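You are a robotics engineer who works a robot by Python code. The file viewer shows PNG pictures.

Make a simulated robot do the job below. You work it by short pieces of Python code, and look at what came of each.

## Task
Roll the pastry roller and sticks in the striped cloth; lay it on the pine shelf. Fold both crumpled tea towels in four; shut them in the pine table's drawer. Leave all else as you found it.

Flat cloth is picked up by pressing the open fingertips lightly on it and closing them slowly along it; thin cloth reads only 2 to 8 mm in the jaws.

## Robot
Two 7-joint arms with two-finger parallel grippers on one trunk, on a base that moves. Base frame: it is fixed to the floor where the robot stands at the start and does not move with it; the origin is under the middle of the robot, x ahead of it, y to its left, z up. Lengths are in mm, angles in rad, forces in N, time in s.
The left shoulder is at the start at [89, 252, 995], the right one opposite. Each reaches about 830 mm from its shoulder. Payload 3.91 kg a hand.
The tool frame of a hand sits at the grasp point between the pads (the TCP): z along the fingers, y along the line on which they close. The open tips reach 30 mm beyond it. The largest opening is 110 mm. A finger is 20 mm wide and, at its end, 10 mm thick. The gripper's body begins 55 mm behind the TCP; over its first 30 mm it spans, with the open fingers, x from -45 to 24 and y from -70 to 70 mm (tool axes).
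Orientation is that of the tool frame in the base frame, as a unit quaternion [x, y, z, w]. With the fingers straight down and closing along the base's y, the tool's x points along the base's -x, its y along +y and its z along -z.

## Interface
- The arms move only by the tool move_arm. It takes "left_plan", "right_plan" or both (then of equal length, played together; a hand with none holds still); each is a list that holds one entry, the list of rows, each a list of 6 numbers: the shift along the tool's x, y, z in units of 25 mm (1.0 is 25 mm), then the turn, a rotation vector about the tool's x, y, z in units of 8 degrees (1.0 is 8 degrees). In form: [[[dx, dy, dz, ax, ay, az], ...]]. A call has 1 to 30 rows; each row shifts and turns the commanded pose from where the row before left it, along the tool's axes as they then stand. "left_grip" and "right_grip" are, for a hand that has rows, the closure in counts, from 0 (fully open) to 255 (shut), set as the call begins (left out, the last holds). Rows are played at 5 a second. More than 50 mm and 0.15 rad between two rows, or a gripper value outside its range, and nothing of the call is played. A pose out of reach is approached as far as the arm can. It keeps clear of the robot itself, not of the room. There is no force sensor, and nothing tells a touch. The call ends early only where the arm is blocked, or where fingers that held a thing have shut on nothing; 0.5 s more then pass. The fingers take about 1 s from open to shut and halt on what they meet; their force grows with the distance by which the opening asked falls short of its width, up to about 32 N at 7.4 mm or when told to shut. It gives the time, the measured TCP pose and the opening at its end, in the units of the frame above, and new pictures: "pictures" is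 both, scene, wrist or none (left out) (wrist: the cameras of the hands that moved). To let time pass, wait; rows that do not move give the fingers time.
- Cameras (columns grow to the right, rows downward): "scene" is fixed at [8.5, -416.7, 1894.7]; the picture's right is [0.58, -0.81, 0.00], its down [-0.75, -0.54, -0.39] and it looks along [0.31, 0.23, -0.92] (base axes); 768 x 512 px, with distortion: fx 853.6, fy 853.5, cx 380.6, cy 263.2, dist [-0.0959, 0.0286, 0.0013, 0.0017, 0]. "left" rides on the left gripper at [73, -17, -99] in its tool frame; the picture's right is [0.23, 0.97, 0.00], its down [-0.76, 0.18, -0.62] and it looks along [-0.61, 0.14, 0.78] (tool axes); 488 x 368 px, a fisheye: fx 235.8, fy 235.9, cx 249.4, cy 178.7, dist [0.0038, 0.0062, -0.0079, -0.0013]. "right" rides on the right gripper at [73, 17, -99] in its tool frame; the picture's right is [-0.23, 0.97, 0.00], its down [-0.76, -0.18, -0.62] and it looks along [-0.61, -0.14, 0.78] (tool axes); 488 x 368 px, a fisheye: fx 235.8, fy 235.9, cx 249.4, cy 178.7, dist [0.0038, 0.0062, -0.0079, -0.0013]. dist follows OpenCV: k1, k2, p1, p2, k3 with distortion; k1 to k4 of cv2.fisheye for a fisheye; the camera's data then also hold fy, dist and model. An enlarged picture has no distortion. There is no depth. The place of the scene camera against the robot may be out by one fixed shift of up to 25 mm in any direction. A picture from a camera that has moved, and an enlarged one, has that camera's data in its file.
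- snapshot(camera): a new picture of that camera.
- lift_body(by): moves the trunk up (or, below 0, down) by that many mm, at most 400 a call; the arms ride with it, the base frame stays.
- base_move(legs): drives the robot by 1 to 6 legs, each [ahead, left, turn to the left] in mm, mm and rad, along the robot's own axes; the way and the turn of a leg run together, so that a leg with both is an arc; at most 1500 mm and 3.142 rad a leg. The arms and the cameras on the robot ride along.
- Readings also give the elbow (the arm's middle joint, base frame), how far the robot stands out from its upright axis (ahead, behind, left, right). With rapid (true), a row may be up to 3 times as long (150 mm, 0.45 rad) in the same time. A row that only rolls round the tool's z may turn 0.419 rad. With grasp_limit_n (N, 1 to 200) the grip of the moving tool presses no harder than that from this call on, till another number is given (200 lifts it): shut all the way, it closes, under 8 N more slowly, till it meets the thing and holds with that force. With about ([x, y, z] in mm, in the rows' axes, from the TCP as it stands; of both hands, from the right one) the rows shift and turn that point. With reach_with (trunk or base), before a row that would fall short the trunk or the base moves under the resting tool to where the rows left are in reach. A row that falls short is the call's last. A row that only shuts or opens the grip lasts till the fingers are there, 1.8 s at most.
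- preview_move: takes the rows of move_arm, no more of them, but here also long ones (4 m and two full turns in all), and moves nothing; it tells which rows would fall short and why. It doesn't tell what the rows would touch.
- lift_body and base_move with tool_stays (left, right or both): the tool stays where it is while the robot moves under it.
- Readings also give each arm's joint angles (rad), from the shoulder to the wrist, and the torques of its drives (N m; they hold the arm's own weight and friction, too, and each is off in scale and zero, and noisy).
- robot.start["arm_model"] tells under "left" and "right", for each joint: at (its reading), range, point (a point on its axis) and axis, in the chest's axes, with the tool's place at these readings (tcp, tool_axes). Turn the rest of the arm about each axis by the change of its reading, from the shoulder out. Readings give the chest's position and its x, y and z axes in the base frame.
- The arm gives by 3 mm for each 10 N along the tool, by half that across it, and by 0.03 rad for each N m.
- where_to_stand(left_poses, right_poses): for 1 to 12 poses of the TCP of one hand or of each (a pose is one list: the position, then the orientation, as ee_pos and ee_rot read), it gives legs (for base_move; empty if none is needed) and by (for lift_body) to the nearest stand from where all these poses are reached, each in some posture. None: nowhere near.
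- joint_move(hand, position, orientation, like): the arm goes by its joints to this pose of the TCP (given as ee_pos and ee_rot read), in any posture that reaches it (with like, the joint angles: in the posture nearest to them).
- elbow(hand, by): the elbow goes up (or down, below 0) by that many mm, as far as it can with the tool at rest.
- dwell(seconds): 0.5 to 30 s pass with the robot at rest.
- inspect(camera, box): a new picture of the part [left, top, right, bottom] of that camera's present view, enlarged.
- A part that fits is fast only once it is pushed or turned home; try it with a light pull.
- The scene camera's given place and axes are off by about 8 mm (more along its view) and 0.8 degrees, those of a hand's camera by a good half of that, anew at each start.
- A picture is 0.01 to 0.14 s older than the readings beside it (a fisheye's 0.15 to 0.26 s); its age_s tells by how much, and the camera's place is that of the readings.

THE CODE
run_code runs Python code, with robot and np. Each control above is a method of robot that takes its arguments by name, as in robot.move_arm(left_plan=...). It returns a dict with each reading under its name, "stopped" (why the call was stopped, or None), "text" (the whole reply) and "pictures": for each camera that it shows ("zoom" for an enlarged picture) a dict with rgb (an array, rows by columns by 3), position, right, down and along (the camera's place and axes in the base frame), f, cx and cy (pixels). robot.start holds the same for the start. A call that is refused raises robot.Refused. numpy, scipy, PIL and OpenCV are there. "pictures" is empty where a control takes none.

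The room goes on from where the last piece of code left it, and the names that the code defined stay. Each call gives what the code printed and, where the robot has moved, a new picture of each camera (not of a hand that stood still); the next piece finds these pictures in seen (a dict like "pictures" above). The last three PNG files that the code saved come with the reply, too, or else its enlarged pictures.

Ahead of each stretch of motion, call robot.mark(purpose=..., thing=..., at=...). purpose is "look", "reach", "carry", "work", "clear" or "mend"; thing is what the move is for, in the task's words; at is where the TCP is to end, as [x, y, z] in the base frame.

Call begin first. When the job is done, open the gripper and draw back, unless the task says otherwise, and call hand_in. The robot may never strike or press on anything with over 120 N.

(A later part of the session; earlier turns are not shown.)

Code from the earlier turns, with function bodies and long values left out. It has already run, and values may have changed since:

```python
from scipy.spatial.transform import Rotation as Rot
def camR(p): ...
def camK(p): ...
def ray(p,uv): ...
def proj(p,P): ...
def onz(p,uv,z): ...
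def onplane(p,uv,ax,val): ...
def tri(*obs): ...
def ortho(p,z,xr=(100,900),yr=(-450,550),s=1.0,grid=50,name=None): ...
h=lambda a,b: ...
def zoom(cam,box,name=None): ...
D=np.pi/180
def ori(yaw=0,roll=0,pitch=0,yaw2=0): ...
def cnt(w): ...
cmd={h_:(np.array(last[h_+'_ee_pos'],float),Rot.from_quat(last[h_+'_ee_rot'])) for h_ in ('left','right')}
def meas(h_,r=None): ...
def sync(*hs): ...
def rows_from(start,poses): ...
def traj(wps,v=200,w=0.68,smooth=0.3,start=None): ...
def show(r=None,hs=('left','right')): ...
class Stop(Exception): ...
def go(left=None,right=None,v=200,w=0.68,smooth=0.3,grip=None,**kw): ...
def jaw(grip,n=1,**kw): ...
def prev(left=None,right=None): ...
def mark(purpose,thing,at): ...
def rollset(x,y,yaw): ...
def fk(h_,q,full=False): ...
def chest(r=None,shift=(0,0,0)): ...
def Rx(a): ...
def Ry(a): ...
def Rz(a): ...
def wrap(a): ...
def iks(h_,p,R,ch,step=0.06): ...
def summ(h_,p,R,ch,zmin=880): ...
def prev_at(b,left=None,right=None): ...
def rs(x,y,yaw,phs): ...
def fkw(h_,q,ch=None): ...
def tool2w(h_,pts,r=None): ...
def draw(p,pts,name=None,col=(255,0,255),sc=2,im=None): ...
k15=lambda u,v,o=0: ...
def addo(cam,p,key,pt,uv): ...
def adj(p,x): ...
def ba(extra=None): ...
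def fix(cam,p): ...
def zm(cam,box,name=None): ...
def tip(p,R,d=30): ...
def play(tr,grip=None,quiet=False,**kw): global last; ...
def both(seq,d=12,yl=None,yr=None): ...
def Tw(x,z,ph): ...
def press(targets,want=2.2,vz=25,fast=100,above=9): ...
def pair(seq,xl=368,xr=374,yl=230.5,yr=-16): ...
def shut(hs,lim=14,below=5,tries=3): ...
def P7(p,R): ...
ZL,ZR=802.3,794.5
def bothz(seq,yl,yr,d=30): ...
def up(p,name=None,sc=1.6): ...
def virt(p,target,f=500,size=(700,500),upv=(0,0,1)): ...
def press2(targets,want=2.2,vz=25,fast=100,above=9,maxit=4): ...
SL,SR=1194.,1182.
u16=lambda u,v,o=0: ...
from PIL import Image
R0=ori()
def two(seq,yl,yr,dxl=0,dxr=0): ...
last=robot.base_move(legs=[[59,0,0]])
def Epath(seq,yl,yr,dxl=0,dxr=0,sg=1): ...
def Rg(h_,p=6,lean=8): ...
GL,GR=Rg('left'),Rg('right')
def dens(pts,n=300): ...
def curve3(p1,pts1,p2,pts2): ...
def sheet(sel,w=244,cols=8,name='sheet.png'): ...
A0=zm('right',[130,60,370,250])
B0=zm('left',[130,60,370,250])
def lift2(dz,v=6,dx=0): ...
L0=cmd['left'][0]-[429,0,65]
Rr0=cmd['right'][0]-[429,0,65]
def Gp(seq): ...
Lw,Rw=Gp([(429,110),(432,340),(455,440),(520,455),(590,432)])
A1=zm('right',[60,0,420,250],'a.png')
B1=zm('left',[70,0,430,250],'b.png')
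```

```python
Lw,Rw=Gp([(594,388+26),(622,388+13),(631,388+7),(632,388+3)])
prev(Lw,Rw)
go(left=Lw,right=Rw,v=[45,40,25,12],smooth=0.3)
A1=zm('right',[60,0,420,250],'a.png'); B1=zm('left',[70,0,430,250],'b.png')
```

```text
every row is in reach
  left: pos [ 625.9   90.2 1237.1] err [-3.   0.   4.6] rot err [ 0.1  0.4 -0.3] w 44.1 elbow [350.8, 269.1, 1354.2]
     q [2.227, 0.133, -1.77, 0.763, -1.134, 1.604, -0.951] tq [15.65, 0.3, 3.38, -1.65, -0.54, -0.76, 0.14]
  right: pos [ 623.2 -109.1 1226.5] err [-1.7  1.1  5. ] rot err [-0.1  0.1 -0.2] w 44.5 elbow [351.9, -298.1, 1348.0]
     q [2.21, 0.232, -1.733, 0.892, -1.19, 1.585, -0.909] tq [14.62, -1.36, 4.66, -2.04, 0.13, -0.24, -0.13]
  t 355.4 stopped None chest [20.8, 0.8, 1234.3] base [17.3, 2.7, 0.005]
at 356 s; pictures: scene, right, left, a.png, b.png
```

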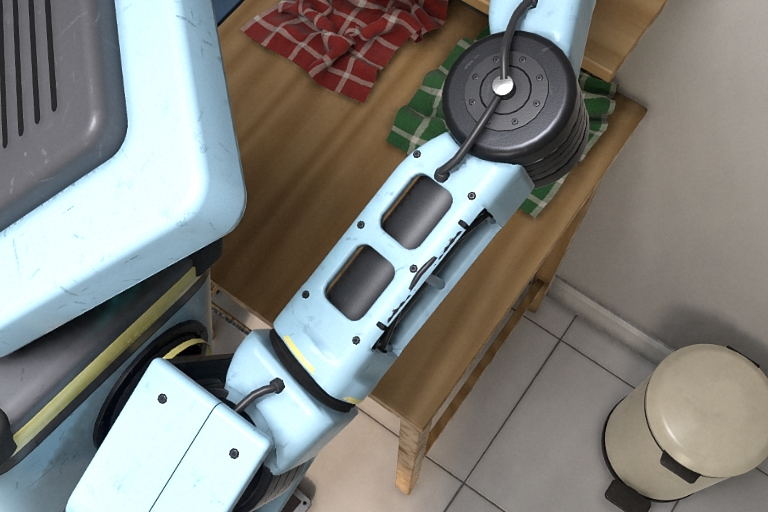

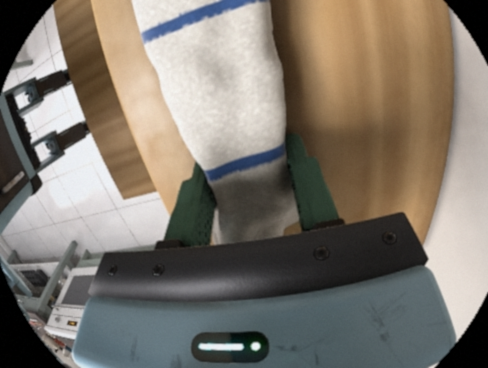

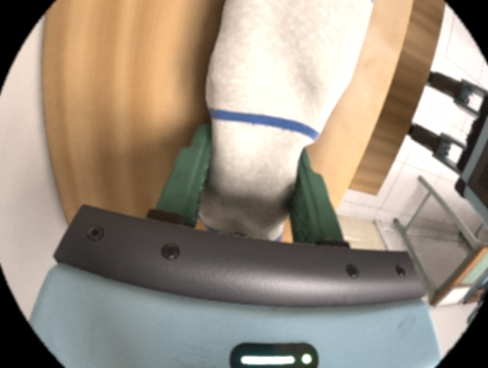

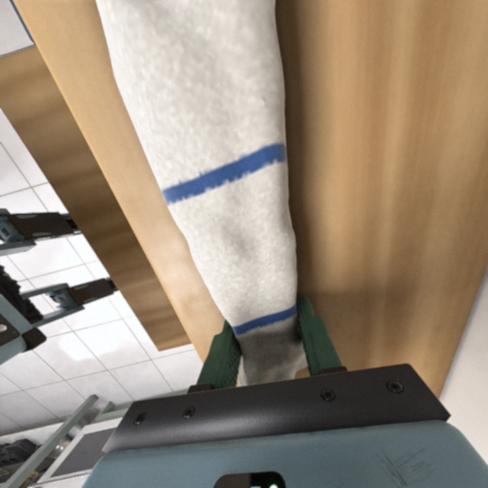

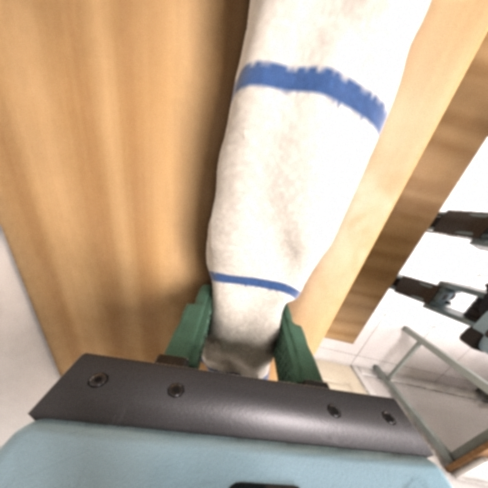

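```python
mark('clear','rolled striped cloth',cmd['left'][0]+[0,0,50])
go(left=[(cmd['left'][0]+[-2.5,0,4],None)],right=[(cmd['right'][0]+[-2,0,4.3],None)],v=12,smooth=0.2,grasp_limit_n=6)
rows=[]
def snap2():
    a_=zm('right',[130,40,370,250]); b_=zm('left',[130,40,370,250]); return np.hstack([b_['rgb'],a_['rgb']])
rows.append(snap2())
jaw({'left':50,'right':50},n=3,quiet=True); print(last['left_width'],last['right_width'])
rows.append(snap2())
Image.fromarray(np.vstack(rows)).save('a.png')
```

```text
left: pos [ 626.1   90.  1237.2] err [-0.3 -0.2  0.7] rot err [-0.   0.4 -0.2] w 44.5 elbow [351.0, 272.0, 1354.9]
     q [2.234, 0.141, -1.766, 0.784, -1.136, 1.6, -0.939] tq [21.35, 1.22, 5.68, -1.99, -0.13, -0.65, 0.21]
  right: pos [ 623.8 -108.6 1226.5] err [0.9 1.6 0.7] rot err [-0.2  0.3 -0.2] w 44.9 elbow [352.1, -298.0, 1349.2]
     q [2.213, 0.234, -1.731, 0.895, -1.189, 1.59, -0.906] tq [19.0, 0.34, 6.43, -2.43, 0.03, -0.42, 0.0]
  t 356.5 stopped None chest [23.2, 1.3, 1233.8] base [17.4, 2.7, 0.005]
48.5 50.4
at 358 s; pictures: scene, right, left, a.png
```

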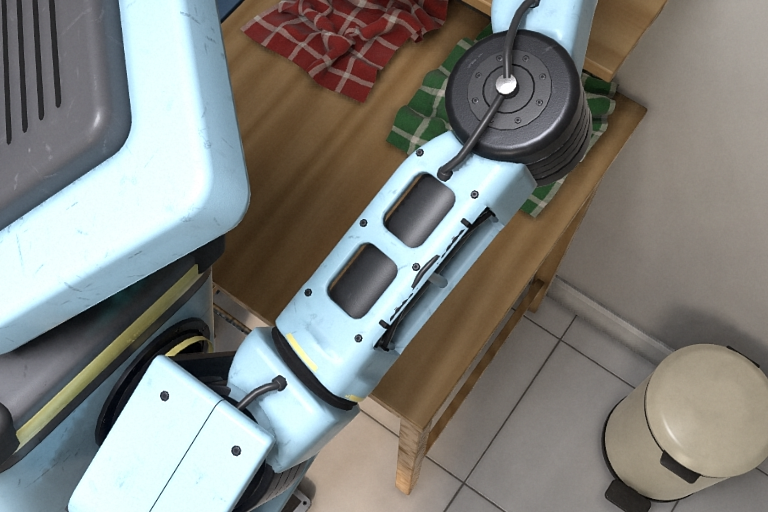

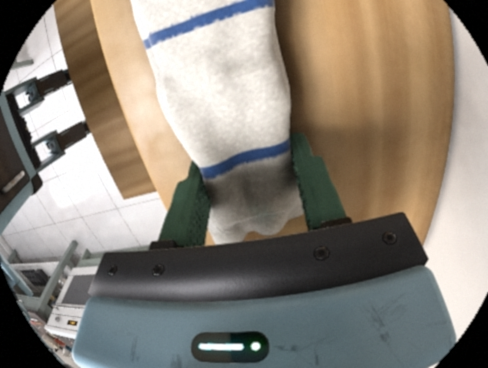

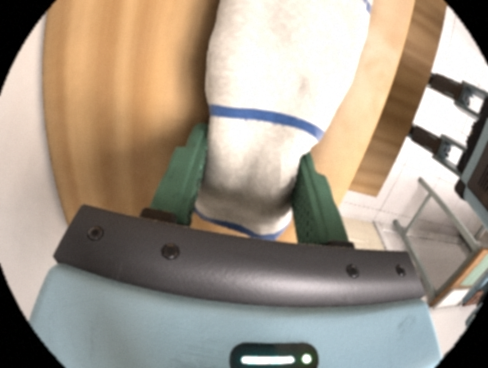

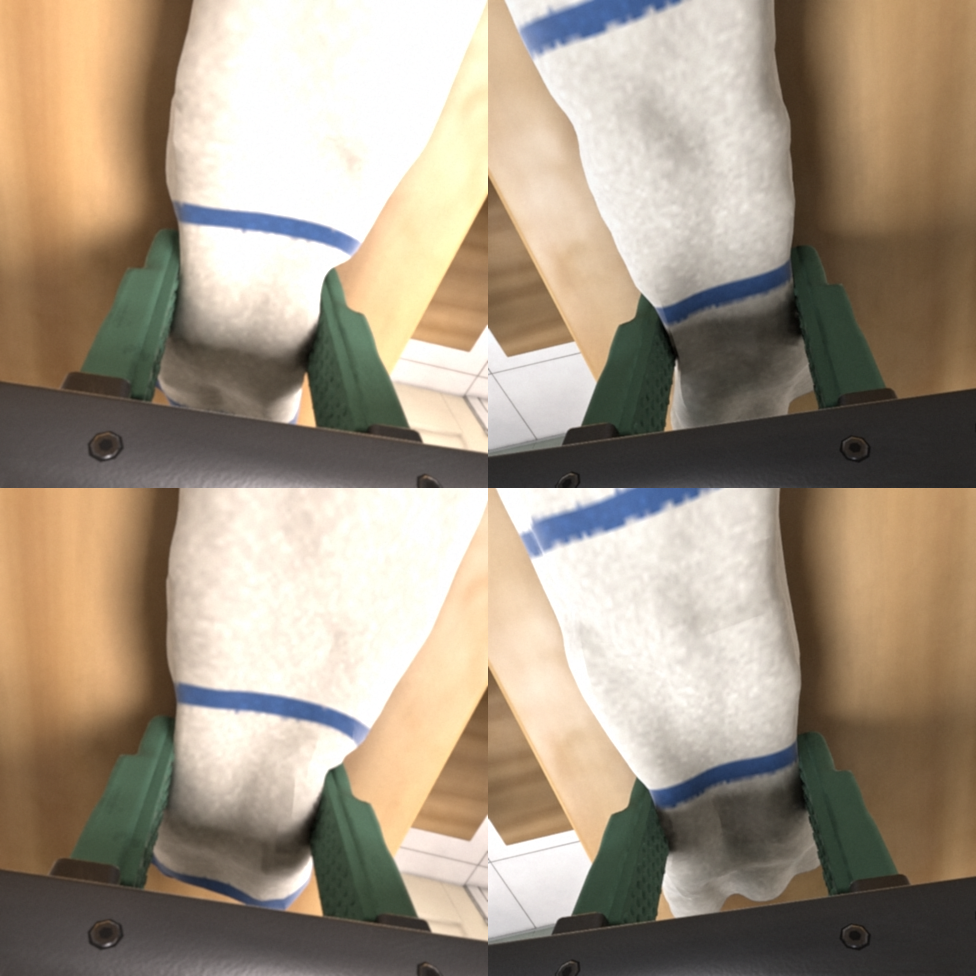

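```python
jaw({'left':56,'right':56},n=3,quiet=True); print(last['left_width'],last['right_width'])
rows=[snap2()]
jaw({'left':64,'right':64},n=3,quiet=True); print(last['left_width'],last['right_width'])
rows.append(snap2())
Image.fromarray(np.vstack(rows)).save('a.png')
```

```text
56.5 56.3
63.4 63.2
at 367 s; pictures: scene, right, left, a.png
```

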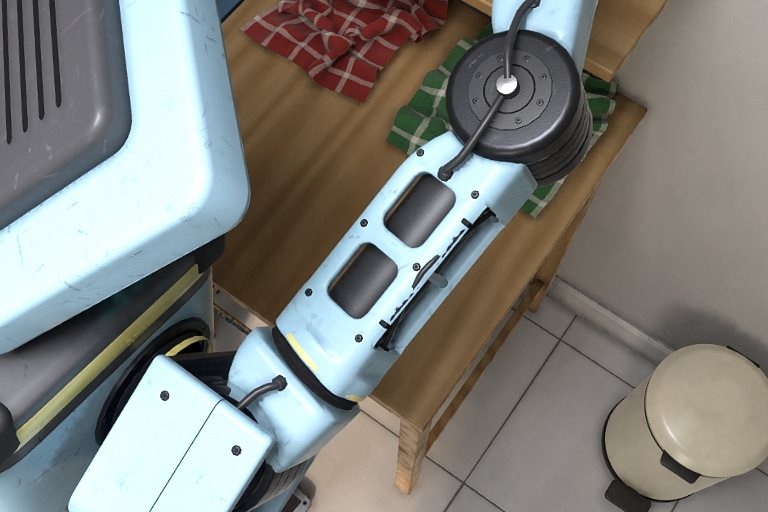

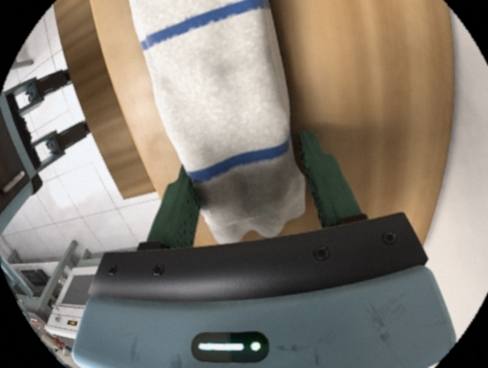

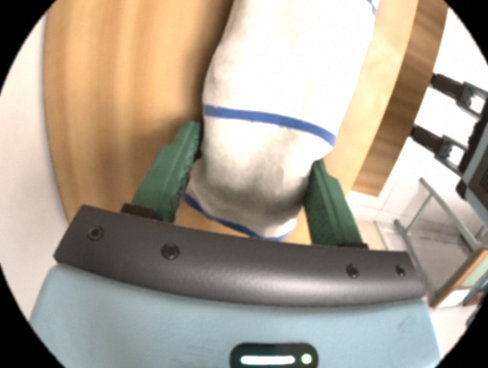

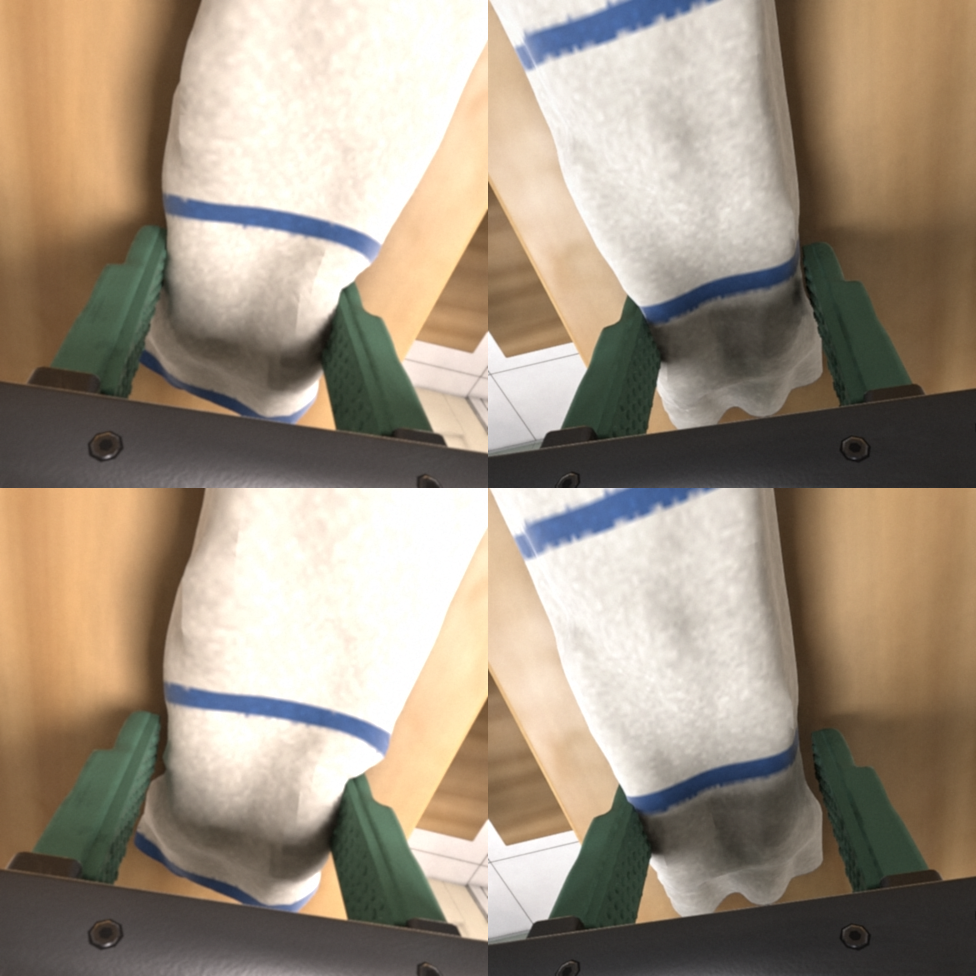

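```python
go(left=[(cmd['left'][0]+[-7,0,1],None)],right=[(cmd['right'][0]+[-7,0,1],None)],v=14,smooth=0.2,grip={'left':84,'right':84},quiet=True)
print(last['left_width'],last['right_width'])
Lw=[(cmd['left'][0]+[-2,0,45],None),(cmd['left'][0]+[-25,45,70],None)]
Rw=[(cmd['right'][0]+[-2,0,45],None),(cmd['right'][0]+[-25,-45,70],None)]
prev([(p,GL) for p,_ in Lw],[(p,GR) for p,_ in Rw])
go(left=Lw,right=Rw,v=[60,110],smooth=0.3)
A1=zm('right',[60,0,420,250],'a.png'); B1=zm('left',[70,0,430,250],'b.png')
i1=ortho(A1,SR+15,(540,700),(-200,20),2.5,20)
i2=ortho(B1,SL+15,(540,700),(-30,190),2.5,20)
Image.fromarray(np.hstack([i2,i1])).save('o2.png')
```

```text
84.4 84.2
every row is in reach
  left: pos [ 594.7  134.9 1306.8] err [ 0.3 -0.3 -0.7] rot err [ 0.2 -0.   0. ] w 84.4 elbow [328.0, 314.1, 1390.9]
     q [2.354, 0.271, -1.726, 0.902, -1.115, 1.709, -0.916] tq [21.01, 0.31, 6.56, -2.15, 0.06, -0.1, 0.05]
  right: pos [ 592.  -154.1 1296.8] err [ 1.1  1.1 -0. ] rot err [-0.2  0.3 -0.2] w 84.2 elbow [326.1, -337.2, 1385.0]
     q [2.344, 0.353, -1.721, 0.991, -1.131, 1.698, -0.904] tq [19.1, -0.64, 7.19, -3.74, 0.04, -0.02, -0.08]
  t 369.8 stopped None chest [23.5, 1.2, 1234.2] base [17.3, 2.7, 0.005]
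at 370 s; pictures: scene, right, left, a.png, b.png, o2.png
```

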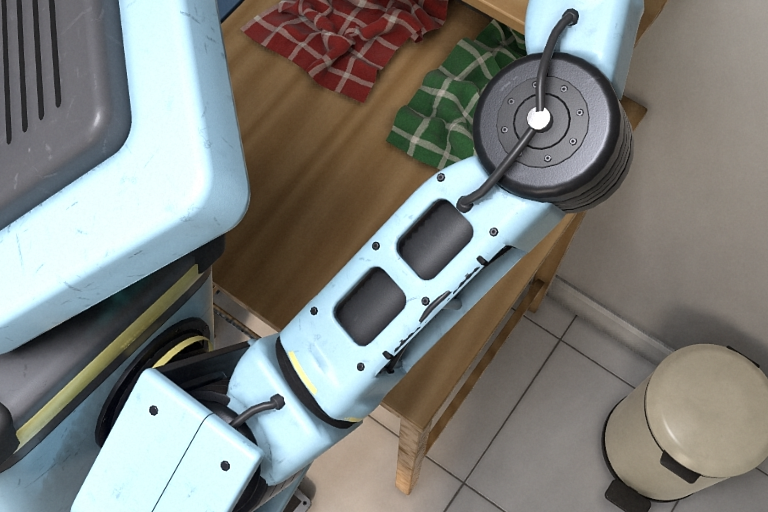

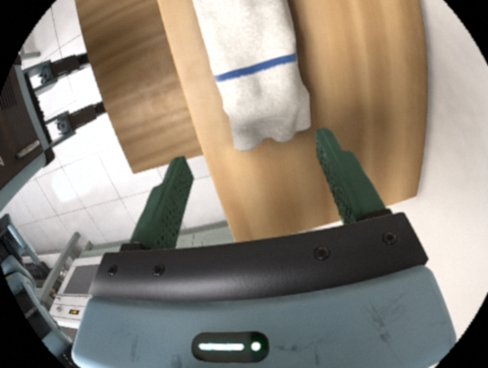

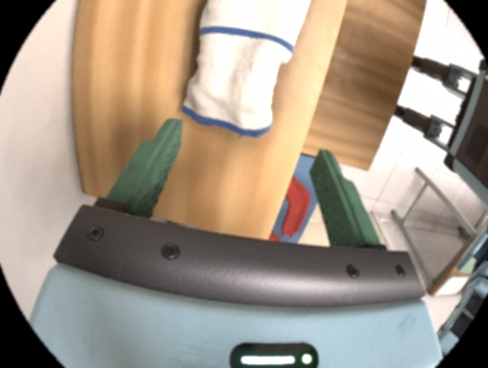

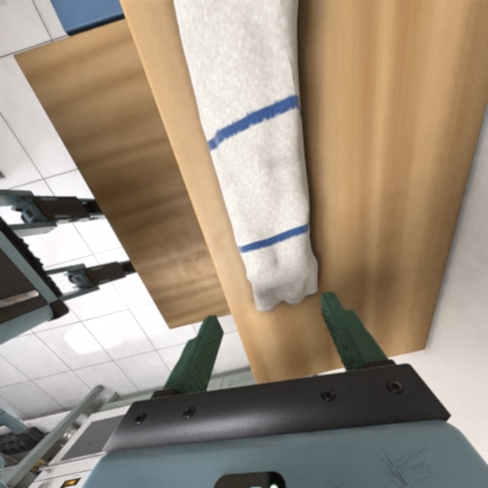

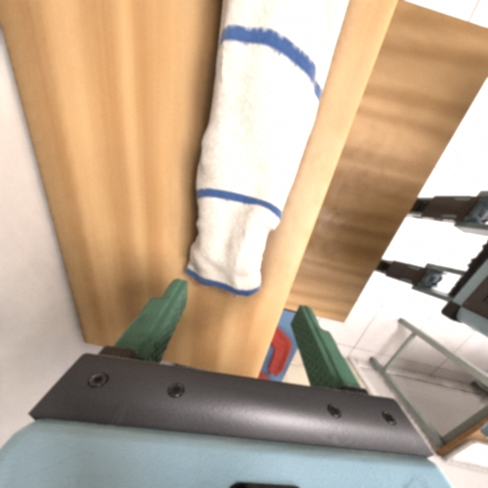

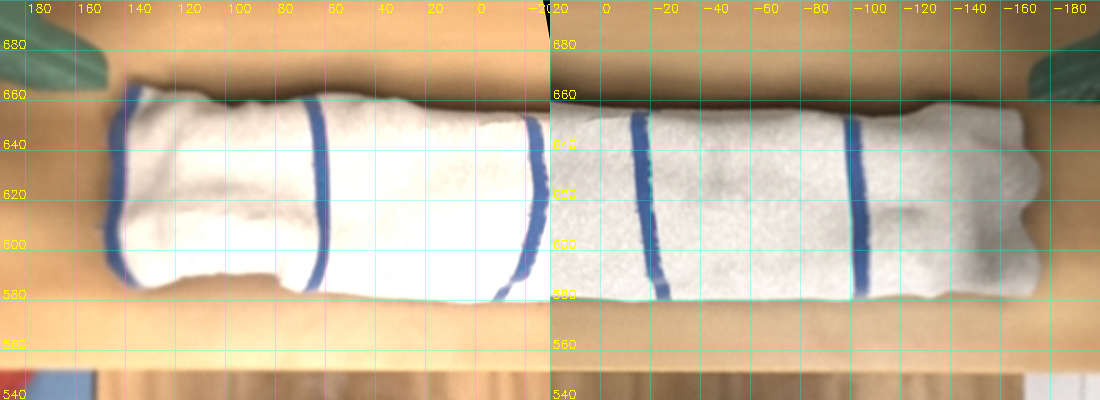

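```python
RV=Rot.from_euler('z',-8*D)*ori(yaw=-90,roll=-68)
print(RV.apply([0,0,1]),RV.apply([1,0,0]))
Rw=[tip((600,-260,SR+75),Rot.from_euler('z',-4*D)*ori(yaw=-90,roll=-40)),tip((612,-338,SR+25),RV),tip((615,-338,SR-45),RV)]
Lw=[tip((470,160,SL+70),ori(yaw=60,roll=4)),tip((420,175,SL-20),ori(yaw=25)),tip((420,180,SL-110),ori(yaw=0))]
prev(Lw,Rw)
for p,R in Rw: print(summ('right',p,R,chest()), (p+R.apply([73,17,-99])).round(0))
```

```text
[ 0.12903905  0.91816057 -0.37460659] [0.05213516 0.37096095 0.92718385]
every row is in reach
mg 0.48 q [ 2.4  0.7 -2.1  0.9 -0.5  1.5 -1.3] E [ 289. -432. 1366.] Ez 1244..1430 [ 615. -288. 1403.]
mg 0.48 q [ 2.1  0.8 -2.1  0.8 -0.   1.5 -1.6] E [ 282. -478. 1291.] Ez 1169..1345 [ 616. -432. 1323.]
mg 0.52 q [ 2.   0.8 -2.   0.8 -0.1  1.5 -1.7] E [ 286. -479. 1256.] Ez 1131..1311 [ 619. -432. 1253.]
at 370 s; pictures: scene
```

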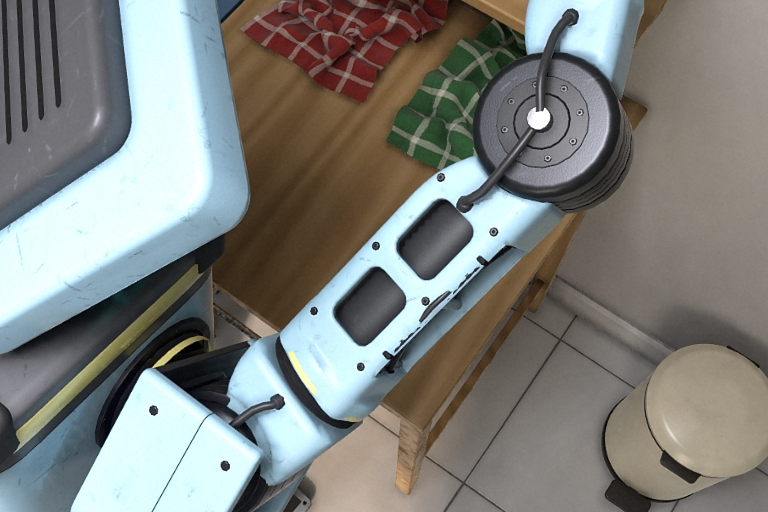

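```python
e=onz(A1,[(255,383),(425,350)],SR); print(e.round(0))
assert e[:,1].min()>-322
mark('look','rolled striped cloth',Rw[-1][0])
go(left=Lw,right=Rw,v=[170,170,130],w=0.6,smooth=0.4,grip={'left':34,'right':34})
s_=fix('right',robot.snapshot(camera='right')['pictures']['right'])
uv=proj(s_,np.array([[619,-170,SR+18]]))[0]; print(uv)
u,v_=int(uv[0]),int(uv[1])
E1=zm('right',[u-55,max(1,v_-45),u+55,max(1,v_-45)+90],'a.png')
```

```text
[[ 545. -302. 1182.]
 [ 820. -312. 1182.]]
  left: pos [ 420.   179.4 1113.8] err [ 0.  -0.6 -0.2] rot err [0.2 0.  0. ] w 36.3 elbow [293.0, 460.1, 1304.2]
     q [2.128, 0.754, -1.702, 2.018, -1.34, 1.55, -1.899] tq [15.77, -0.55, 8.91, -0.93, -0.02, -0.04, 0.11]
  right: pos [ 612.1 -364.2 1148.9] err [1.  1.3 0.7] rot err [ 0.2  0.  -0. ] w 34.2 elbow [284.0, -482.0, 1212.0]
     q [1.73, 0.855, -1.381, 0.77, -0.511, 1.538, -1.518] tq [17.64, 1.65, 7.23, 0.02, 0.83, 0.0, 0.02]
  t 373.5 stopped None chest [23.0, 1.0, 1234.6] base [17.3, 2.7, 0.005]
[201.56197813  -5.96375916]
at 373 s; pictures: scene, right, left, a.png
```

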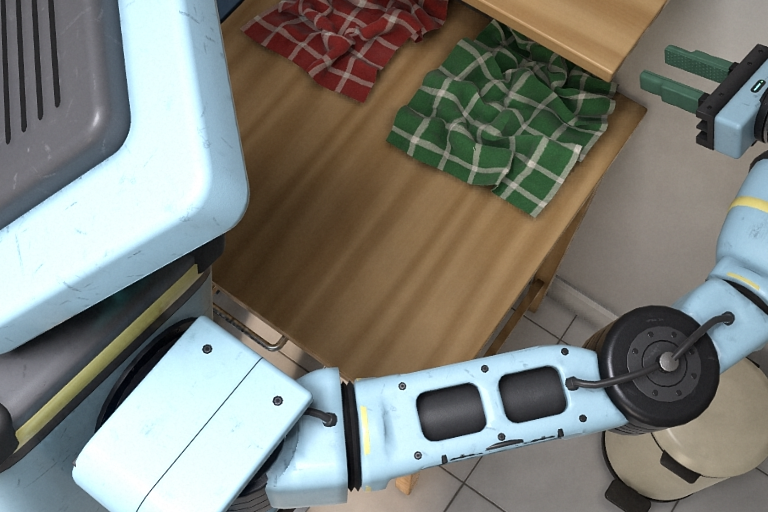

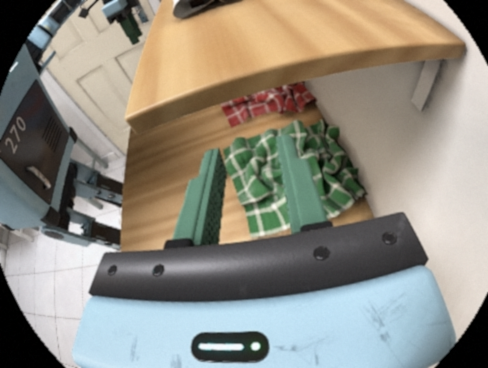

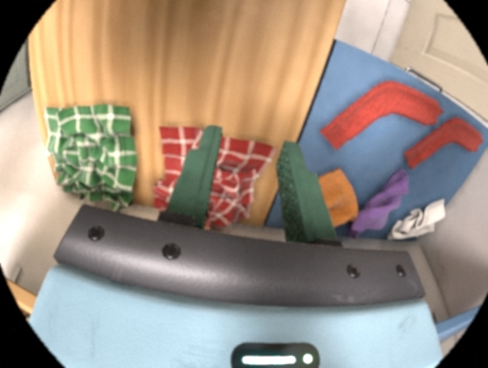

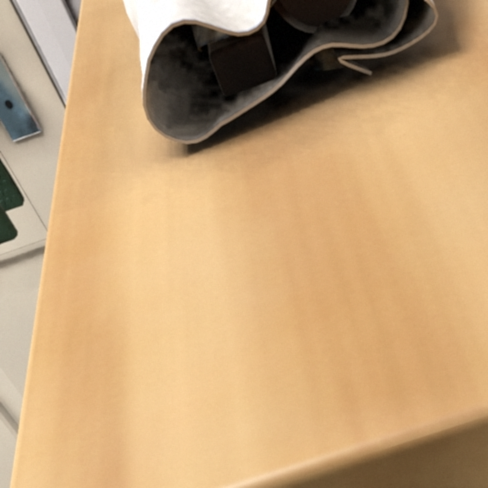

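```python
E1=zm('right',[152,0,256,10])
v_=virt(E1,(619,-165,SR+22),f=2000,size=(900,600)); Image.fromarray(v_['rgb']).save('a.png')
g=(np.clip((v_['rgb']/255.)**0.5,0,1)*255).astype(np.uint8); Image.fromarray(g).save('b.png')
G1=zm('right',[205,70,385,250],'c.png')
```

```text
at 373 s; pictures: a.png, b.png, c.png
```

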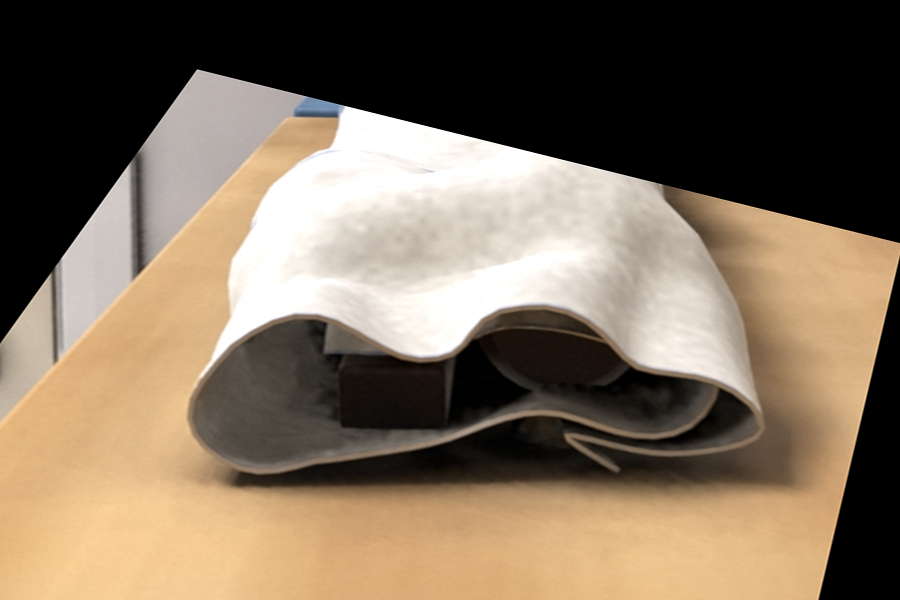

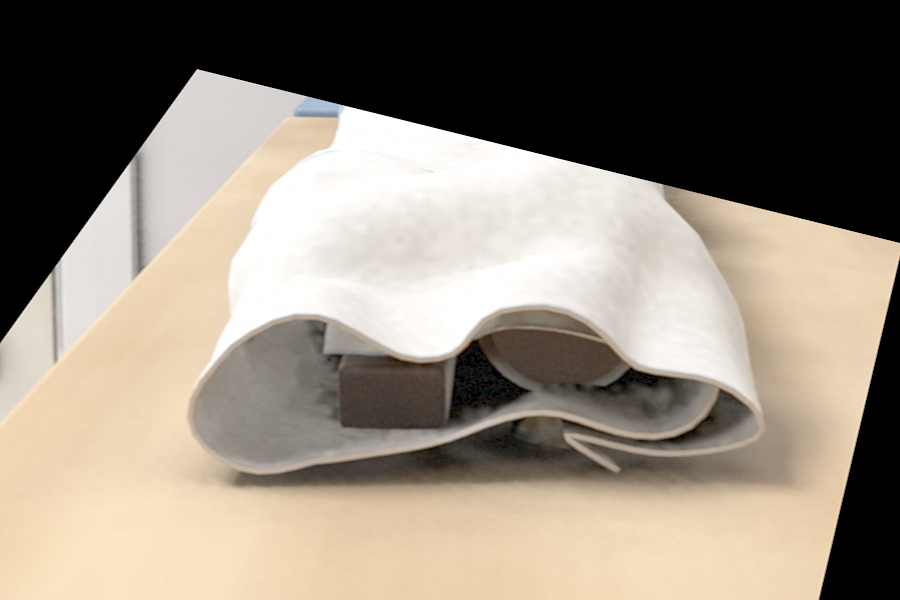

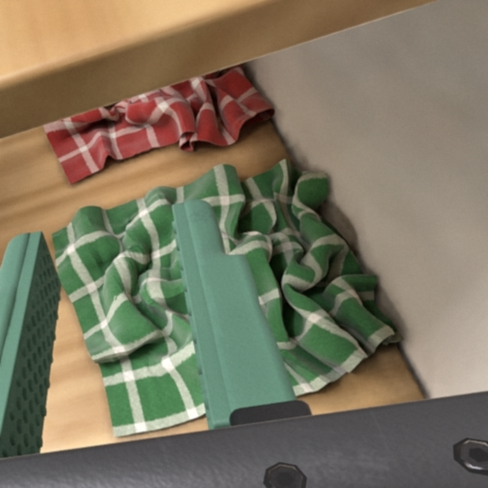

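```python
acc=[]
for i in range(4):
    E2=zm('right',[165,0,225,2]); v_=virt(E2,(612,-150,SR+20),f=3200,size=(800,560)); acc.append(v_['rgb'].astype(float))
m=np.mean(acc,0)/255.
Image.fromarray((np.clip((m/0.45)**0.6,0,1)*255).astype(np.uint8)).save('b.png')
```

```text
at 373 s; pictures: b.png
```

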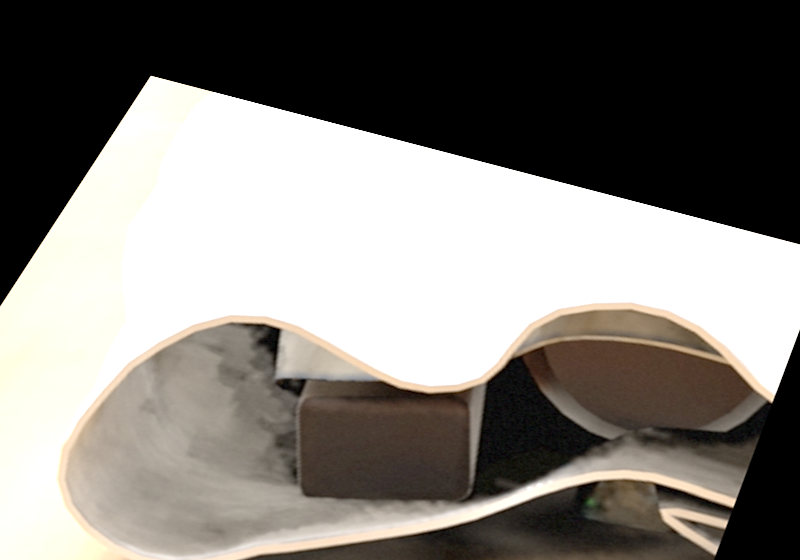

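```python
SG=zm('scene',[375,10,630,230],'a.png')
SRd=zm('scene',[235,0,455,110],'b.png')
ortho(SG,800,(520,850),(-330,0),2.6,50,'o.png')
```

```text
at 373 s; pictures: a.png, b.png, o.png
```

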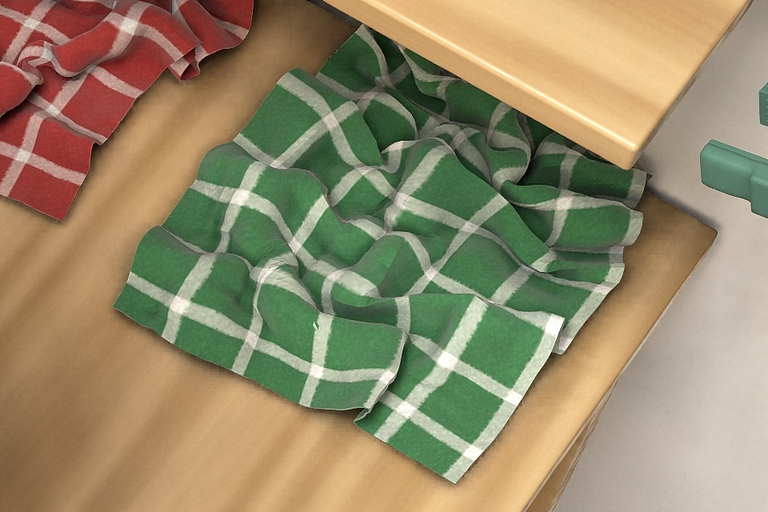

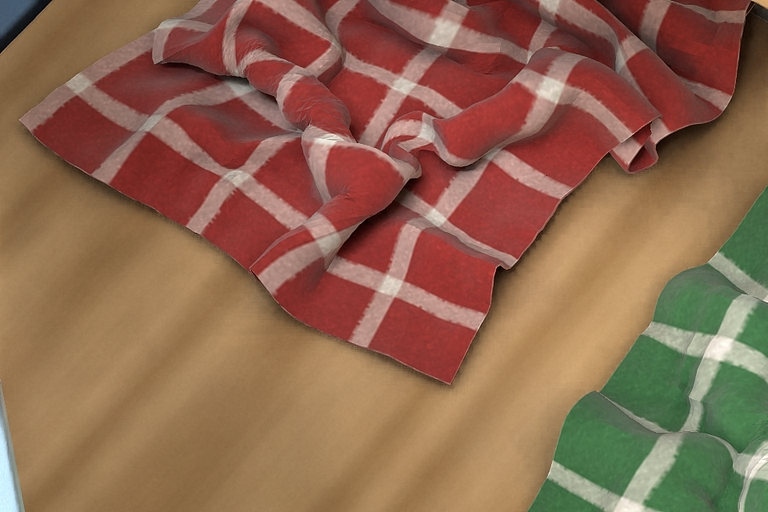

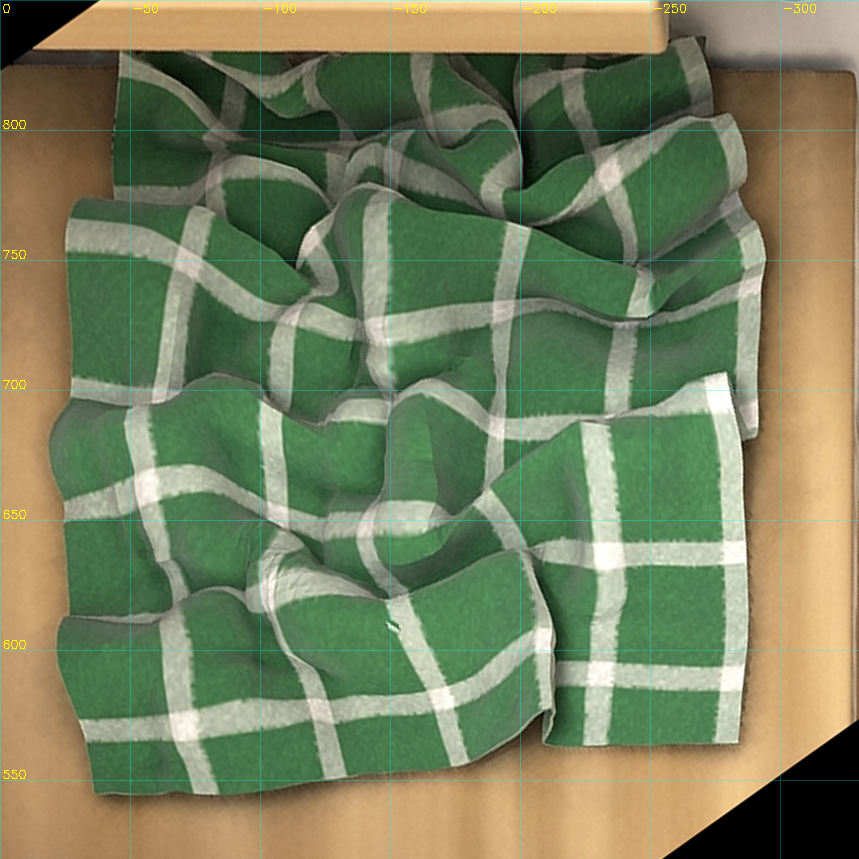

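```python
LG=zm('left',[35,85,155,225],'a.png')
LR=zm('left',[145,110,285,240],'b.png')
RR_=zm('right',[212,68,322,138],'c.png')
```

```text
at 373 s; pictures: a.png, b.png, c.png
```

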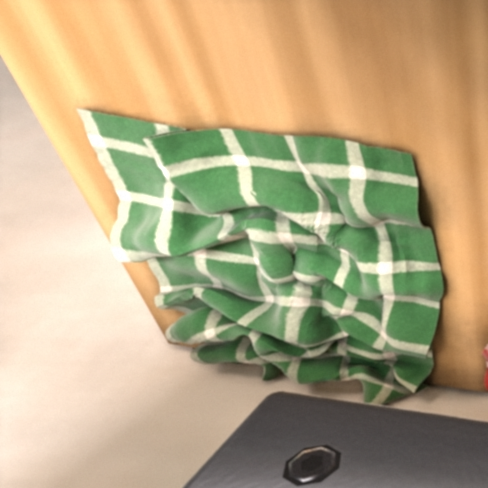

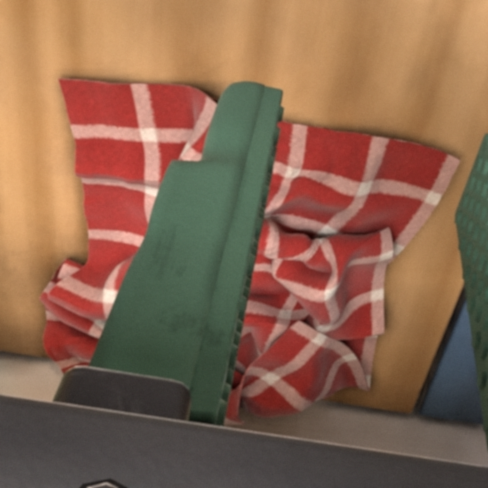

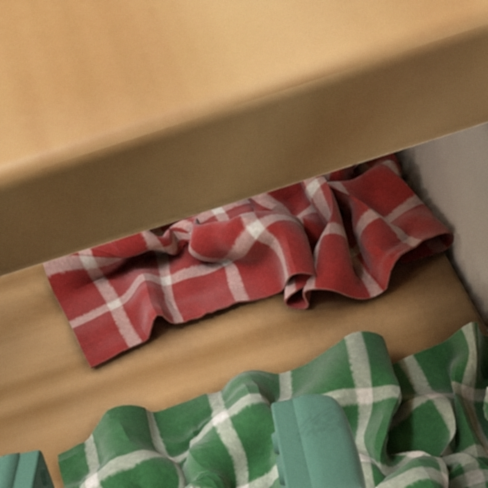

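```python
Rw=[tip((500,-340,SR-80),RV),tip((470,-230,ZR+190),ori(yaw=-40,roll=-28)),tip((500,-125,ZR+110),R0)]
Lw=[tip((425,170,ZL+240),R0),tip((450,130,ZL+170),R0),tip((490,95,ZL+110),R0)]
prev(Lw,Rw)
mark('reach','green tea towel',tip((556,-62,ZL),R0)[0])
go(left=Lw,right=Rw,v=[200,220,200],w=0.7,smooth=0.4,quiet=True)
last=robot.base_move(legs=[[-33,-152,-0.005]]); sync(); show()
```

```text
every row is in reach
  left: pos [457.3 -59.1 941. ] err [0. 0. 0.] rot err [0. 0. 0.] w 33.4 elbow [327.0, 207.1, 1218.1]
     q [1.815, 0.407, -1.85, 1.616, -1.595, 1.292, -1.93] tq [19.18, 0.35, 8.93, 0.55, -0.02, 0.02, 0.06]
  right: pos [ 466.4 -278.2  934.8] err [0. 0. 0.] rot err [0. 0. 0.] w 34.2 elbow [310.8, -534.9, 1191.0]
     q [1.717, 0.499, -1.731, 1.613, -1.677, 1.368, -2.004] tq [18.0, 0.57, 9.19, -0.54, -0.03, 0.06, -0.04]
  t 380.3 stopped None chest [-10.3, -149.0, 1234.4] base [-24.9, -147.7, -0.006]
at 380 s; pictures: scene, right, left
```

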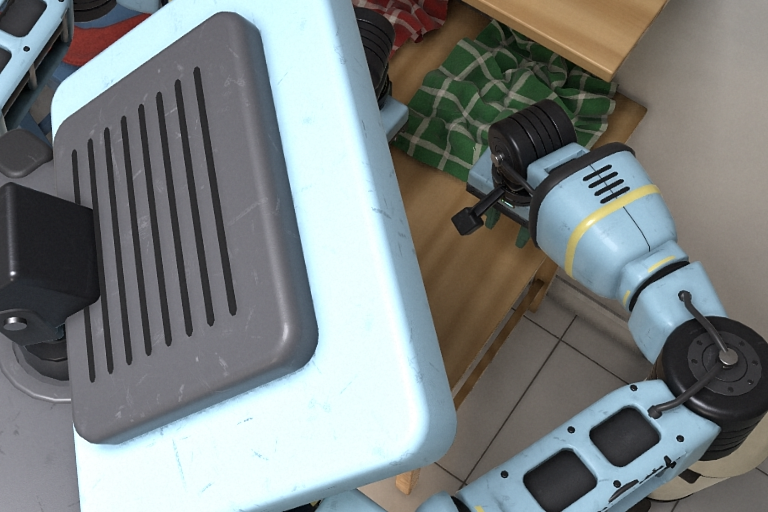

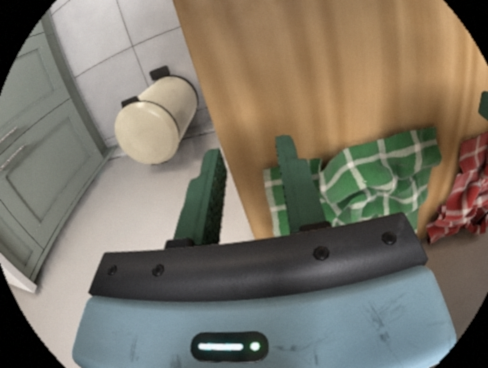

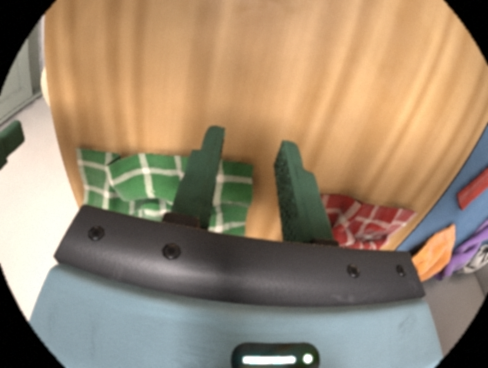

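```python
Lw=[tip((553,-60,ZL+48),R0)]; Rw=[tip((570,-259,ZR+48),R0)]
prev(Lw+[tip((556,-60,ZL-2),R0)],Rw+[tip((574,-259,ZR-2),R0)])
go(left=Lw,right=Rw,v=150)
def corners(cl,cr,w=60,s=4):
    A=zm('right',[160,20,340,200]); B=zm('left',[160,20,340,200])
    i1=ortho(A,ZR+1.5,(cr[0]-w,cr[0]+w),(cr[1]-w,cr[1]+w),s,20)
    i2=ortho(B,ZL+1.5,(cl[0]-w,cl[0]+w),(cl[1]-w,cl[1]+w),s,20)
    Image.fromarray(np.vstack([np.hstack([i2,i1]),np.hstack([B['rgb'][:480,:480],A['rgb'][:480,:480]])])).save('o.png'); return A,B
A_,B_=corners((550,-60),(565,-260))
```

```text
every row is in reach
  left: pos [552.7 -59.2 880.3] err [-0.3  0.8  0. ] rot err [-0.2  0.1  0.2] w 33.4 elbow [336.0, 138.1, 1168.0]
     q [1.663, 0.197, -1.824, 1.014, -1.555, 1.244, -2.3] tq [22.04, -0.65, 6.87, 0.35, -0.08, -0.15, 0.15]
  right: pos [ 569.6 -258.2  873.2] err [-0.4  0.8  0.7] rot err [ 0.  -0.1  0. ] w 34.2 elbow [331.0, -434.1, 1149.9]
     q [1.597, 0.185, -1.709, 0.899, -1.642, 1.29, -2.405] tq [21.07, 0.35, 6.71, -0.6, -0.09, 0.02, 0.01]
  t 382.0 stopped None chest [-10.5, -148.6, 1234.4] base [-25.0, -147.8, -0.006]
at 382 s; pictures: scene, right, left, o.png
```

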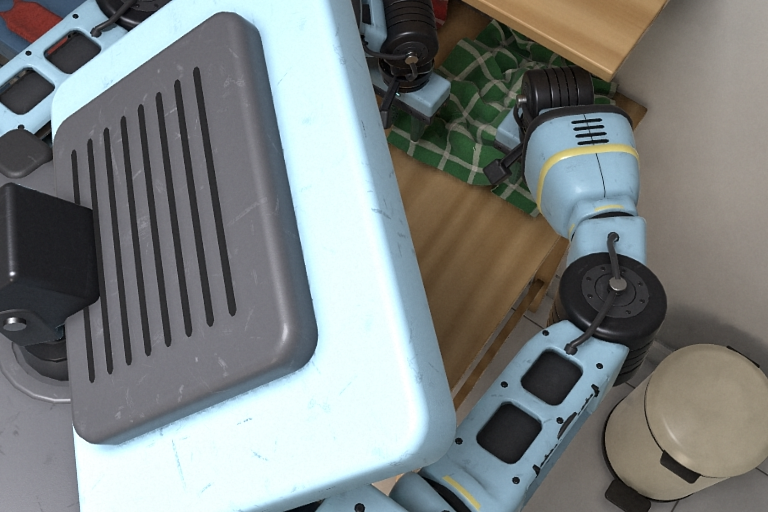

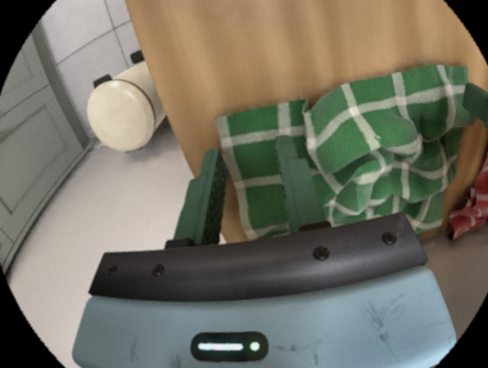

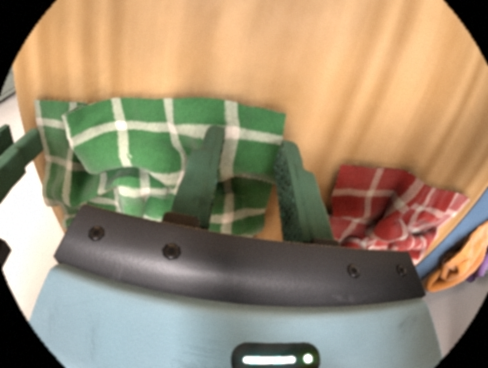

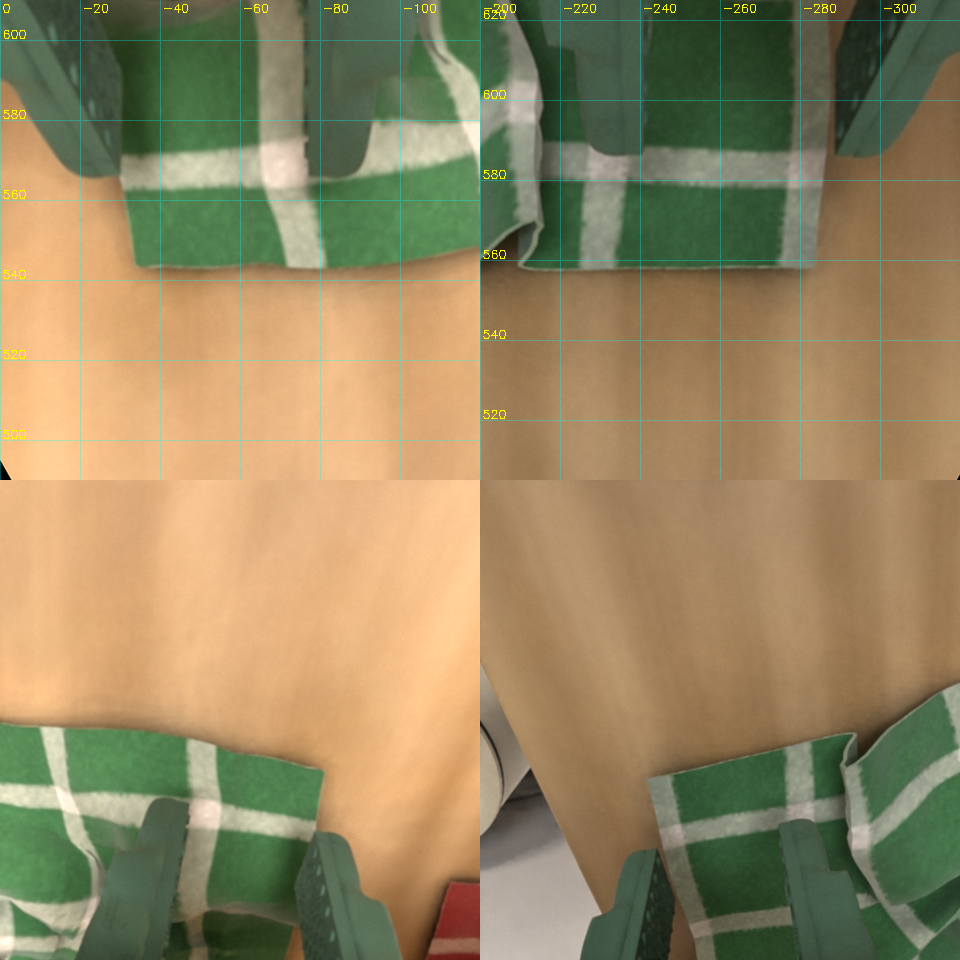

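```python
jw={'left':30,'right':30}
go(left=[tip((553,-55,ZL+25),R0)],right=[tip((568,-262,ZR+25),R0)],v=70,grip=jw,smooth=0.1,quiet=True)
press2({'left':((553,-55.5,ZL+1),R0),'right':((568,-263,ZR+0.7),R0)},want=2.3)
go(left=[(cmd['left'][0]+[0,-11,0],None)],right=[(cmd['right'][0]+[0,11,0],None)],v=15,smooth=0.1,grip={'left':0,'right':0},grasp_limit_n=10,quiet=True)
shut(['left','right'],14,5)
show()
YM=-152
Lw,Rw=two([(540,30,0,-62,-252),(455,125,0,YM+104,YM-104),(345,320,-5),(280,455,-10)],YM+106,YM-106)
Rw[0]=(Rw[0][0]+[10,0,0],Rw[0][1])
prev(Lw,Rw)
```

```text
press {'left': (2.2, 833.2, 19.04), 'right': (1.6, 824.5, 18.5)}
  widths [1.9, 0.0]
  left: pos [552.7 -66.4 833.2] err [-0.3  0.1  2.1] rot err [ 0.  -0.2  0.1] w 1.9 elbow [330.9, 115.1, 1138.9]
     q [1.574, 0.126, -1.838, 0.878, -1.581, 1.182, -2.347] tq [18.58, -0.17, 5.56, 0.97, 0.0, -0.12, 0.04]
  right: pos [ 567.4 -251.7  824.3] err [-0.6  0.3  1.4] rot err [ 0.1 -0.1  0. ] w 0.0 elbow [324.2, -407.7, 1122.0]
     q [1.511, 0.106, -1.719, 0.745, -1.658, 1.218, -2.468] tq [19.15, -0.64, 5.2, -0.53, 0.01, 0.06, 0.01]
  t 386.5 stopped None chest [-11.0, -148.8, 1234.4] base [-24.9, -147.8, -0.006]
every row is in reach
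at 386 s; pictures: scene, right, left
```

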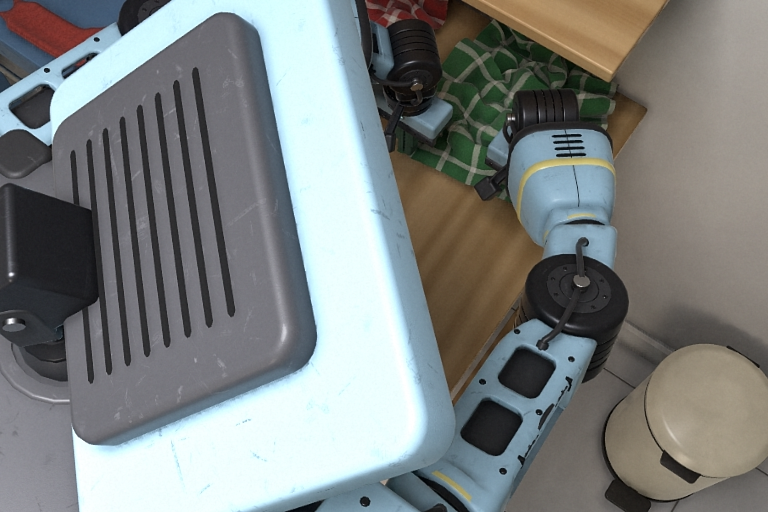

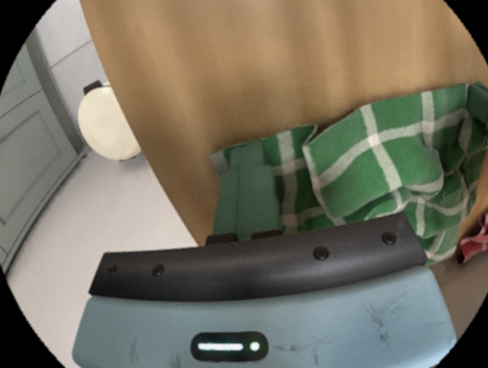

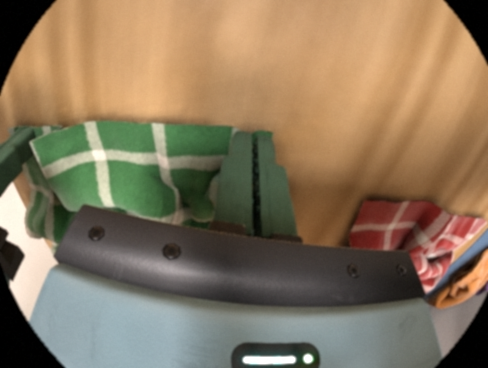

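```python
mark('mend','green tea towel',tip((568,-262,ZR),R0)[0])
go(right=[tip((568,-254,ZR+8),R0),tip((568,-261,ZR+14),R0)],v=22,smooth=0.1,grip={'right':34},quiet=True)
print(last['right_width'])
A_=zm('right',[170,90,340,230],'a.png')
ortho(A_,ZR+1.5,(510,630),(-320,-190),4,20,'o.png');
```

```text
34.0
at 388 s; pictures: scene, right, a.png, o.png
```

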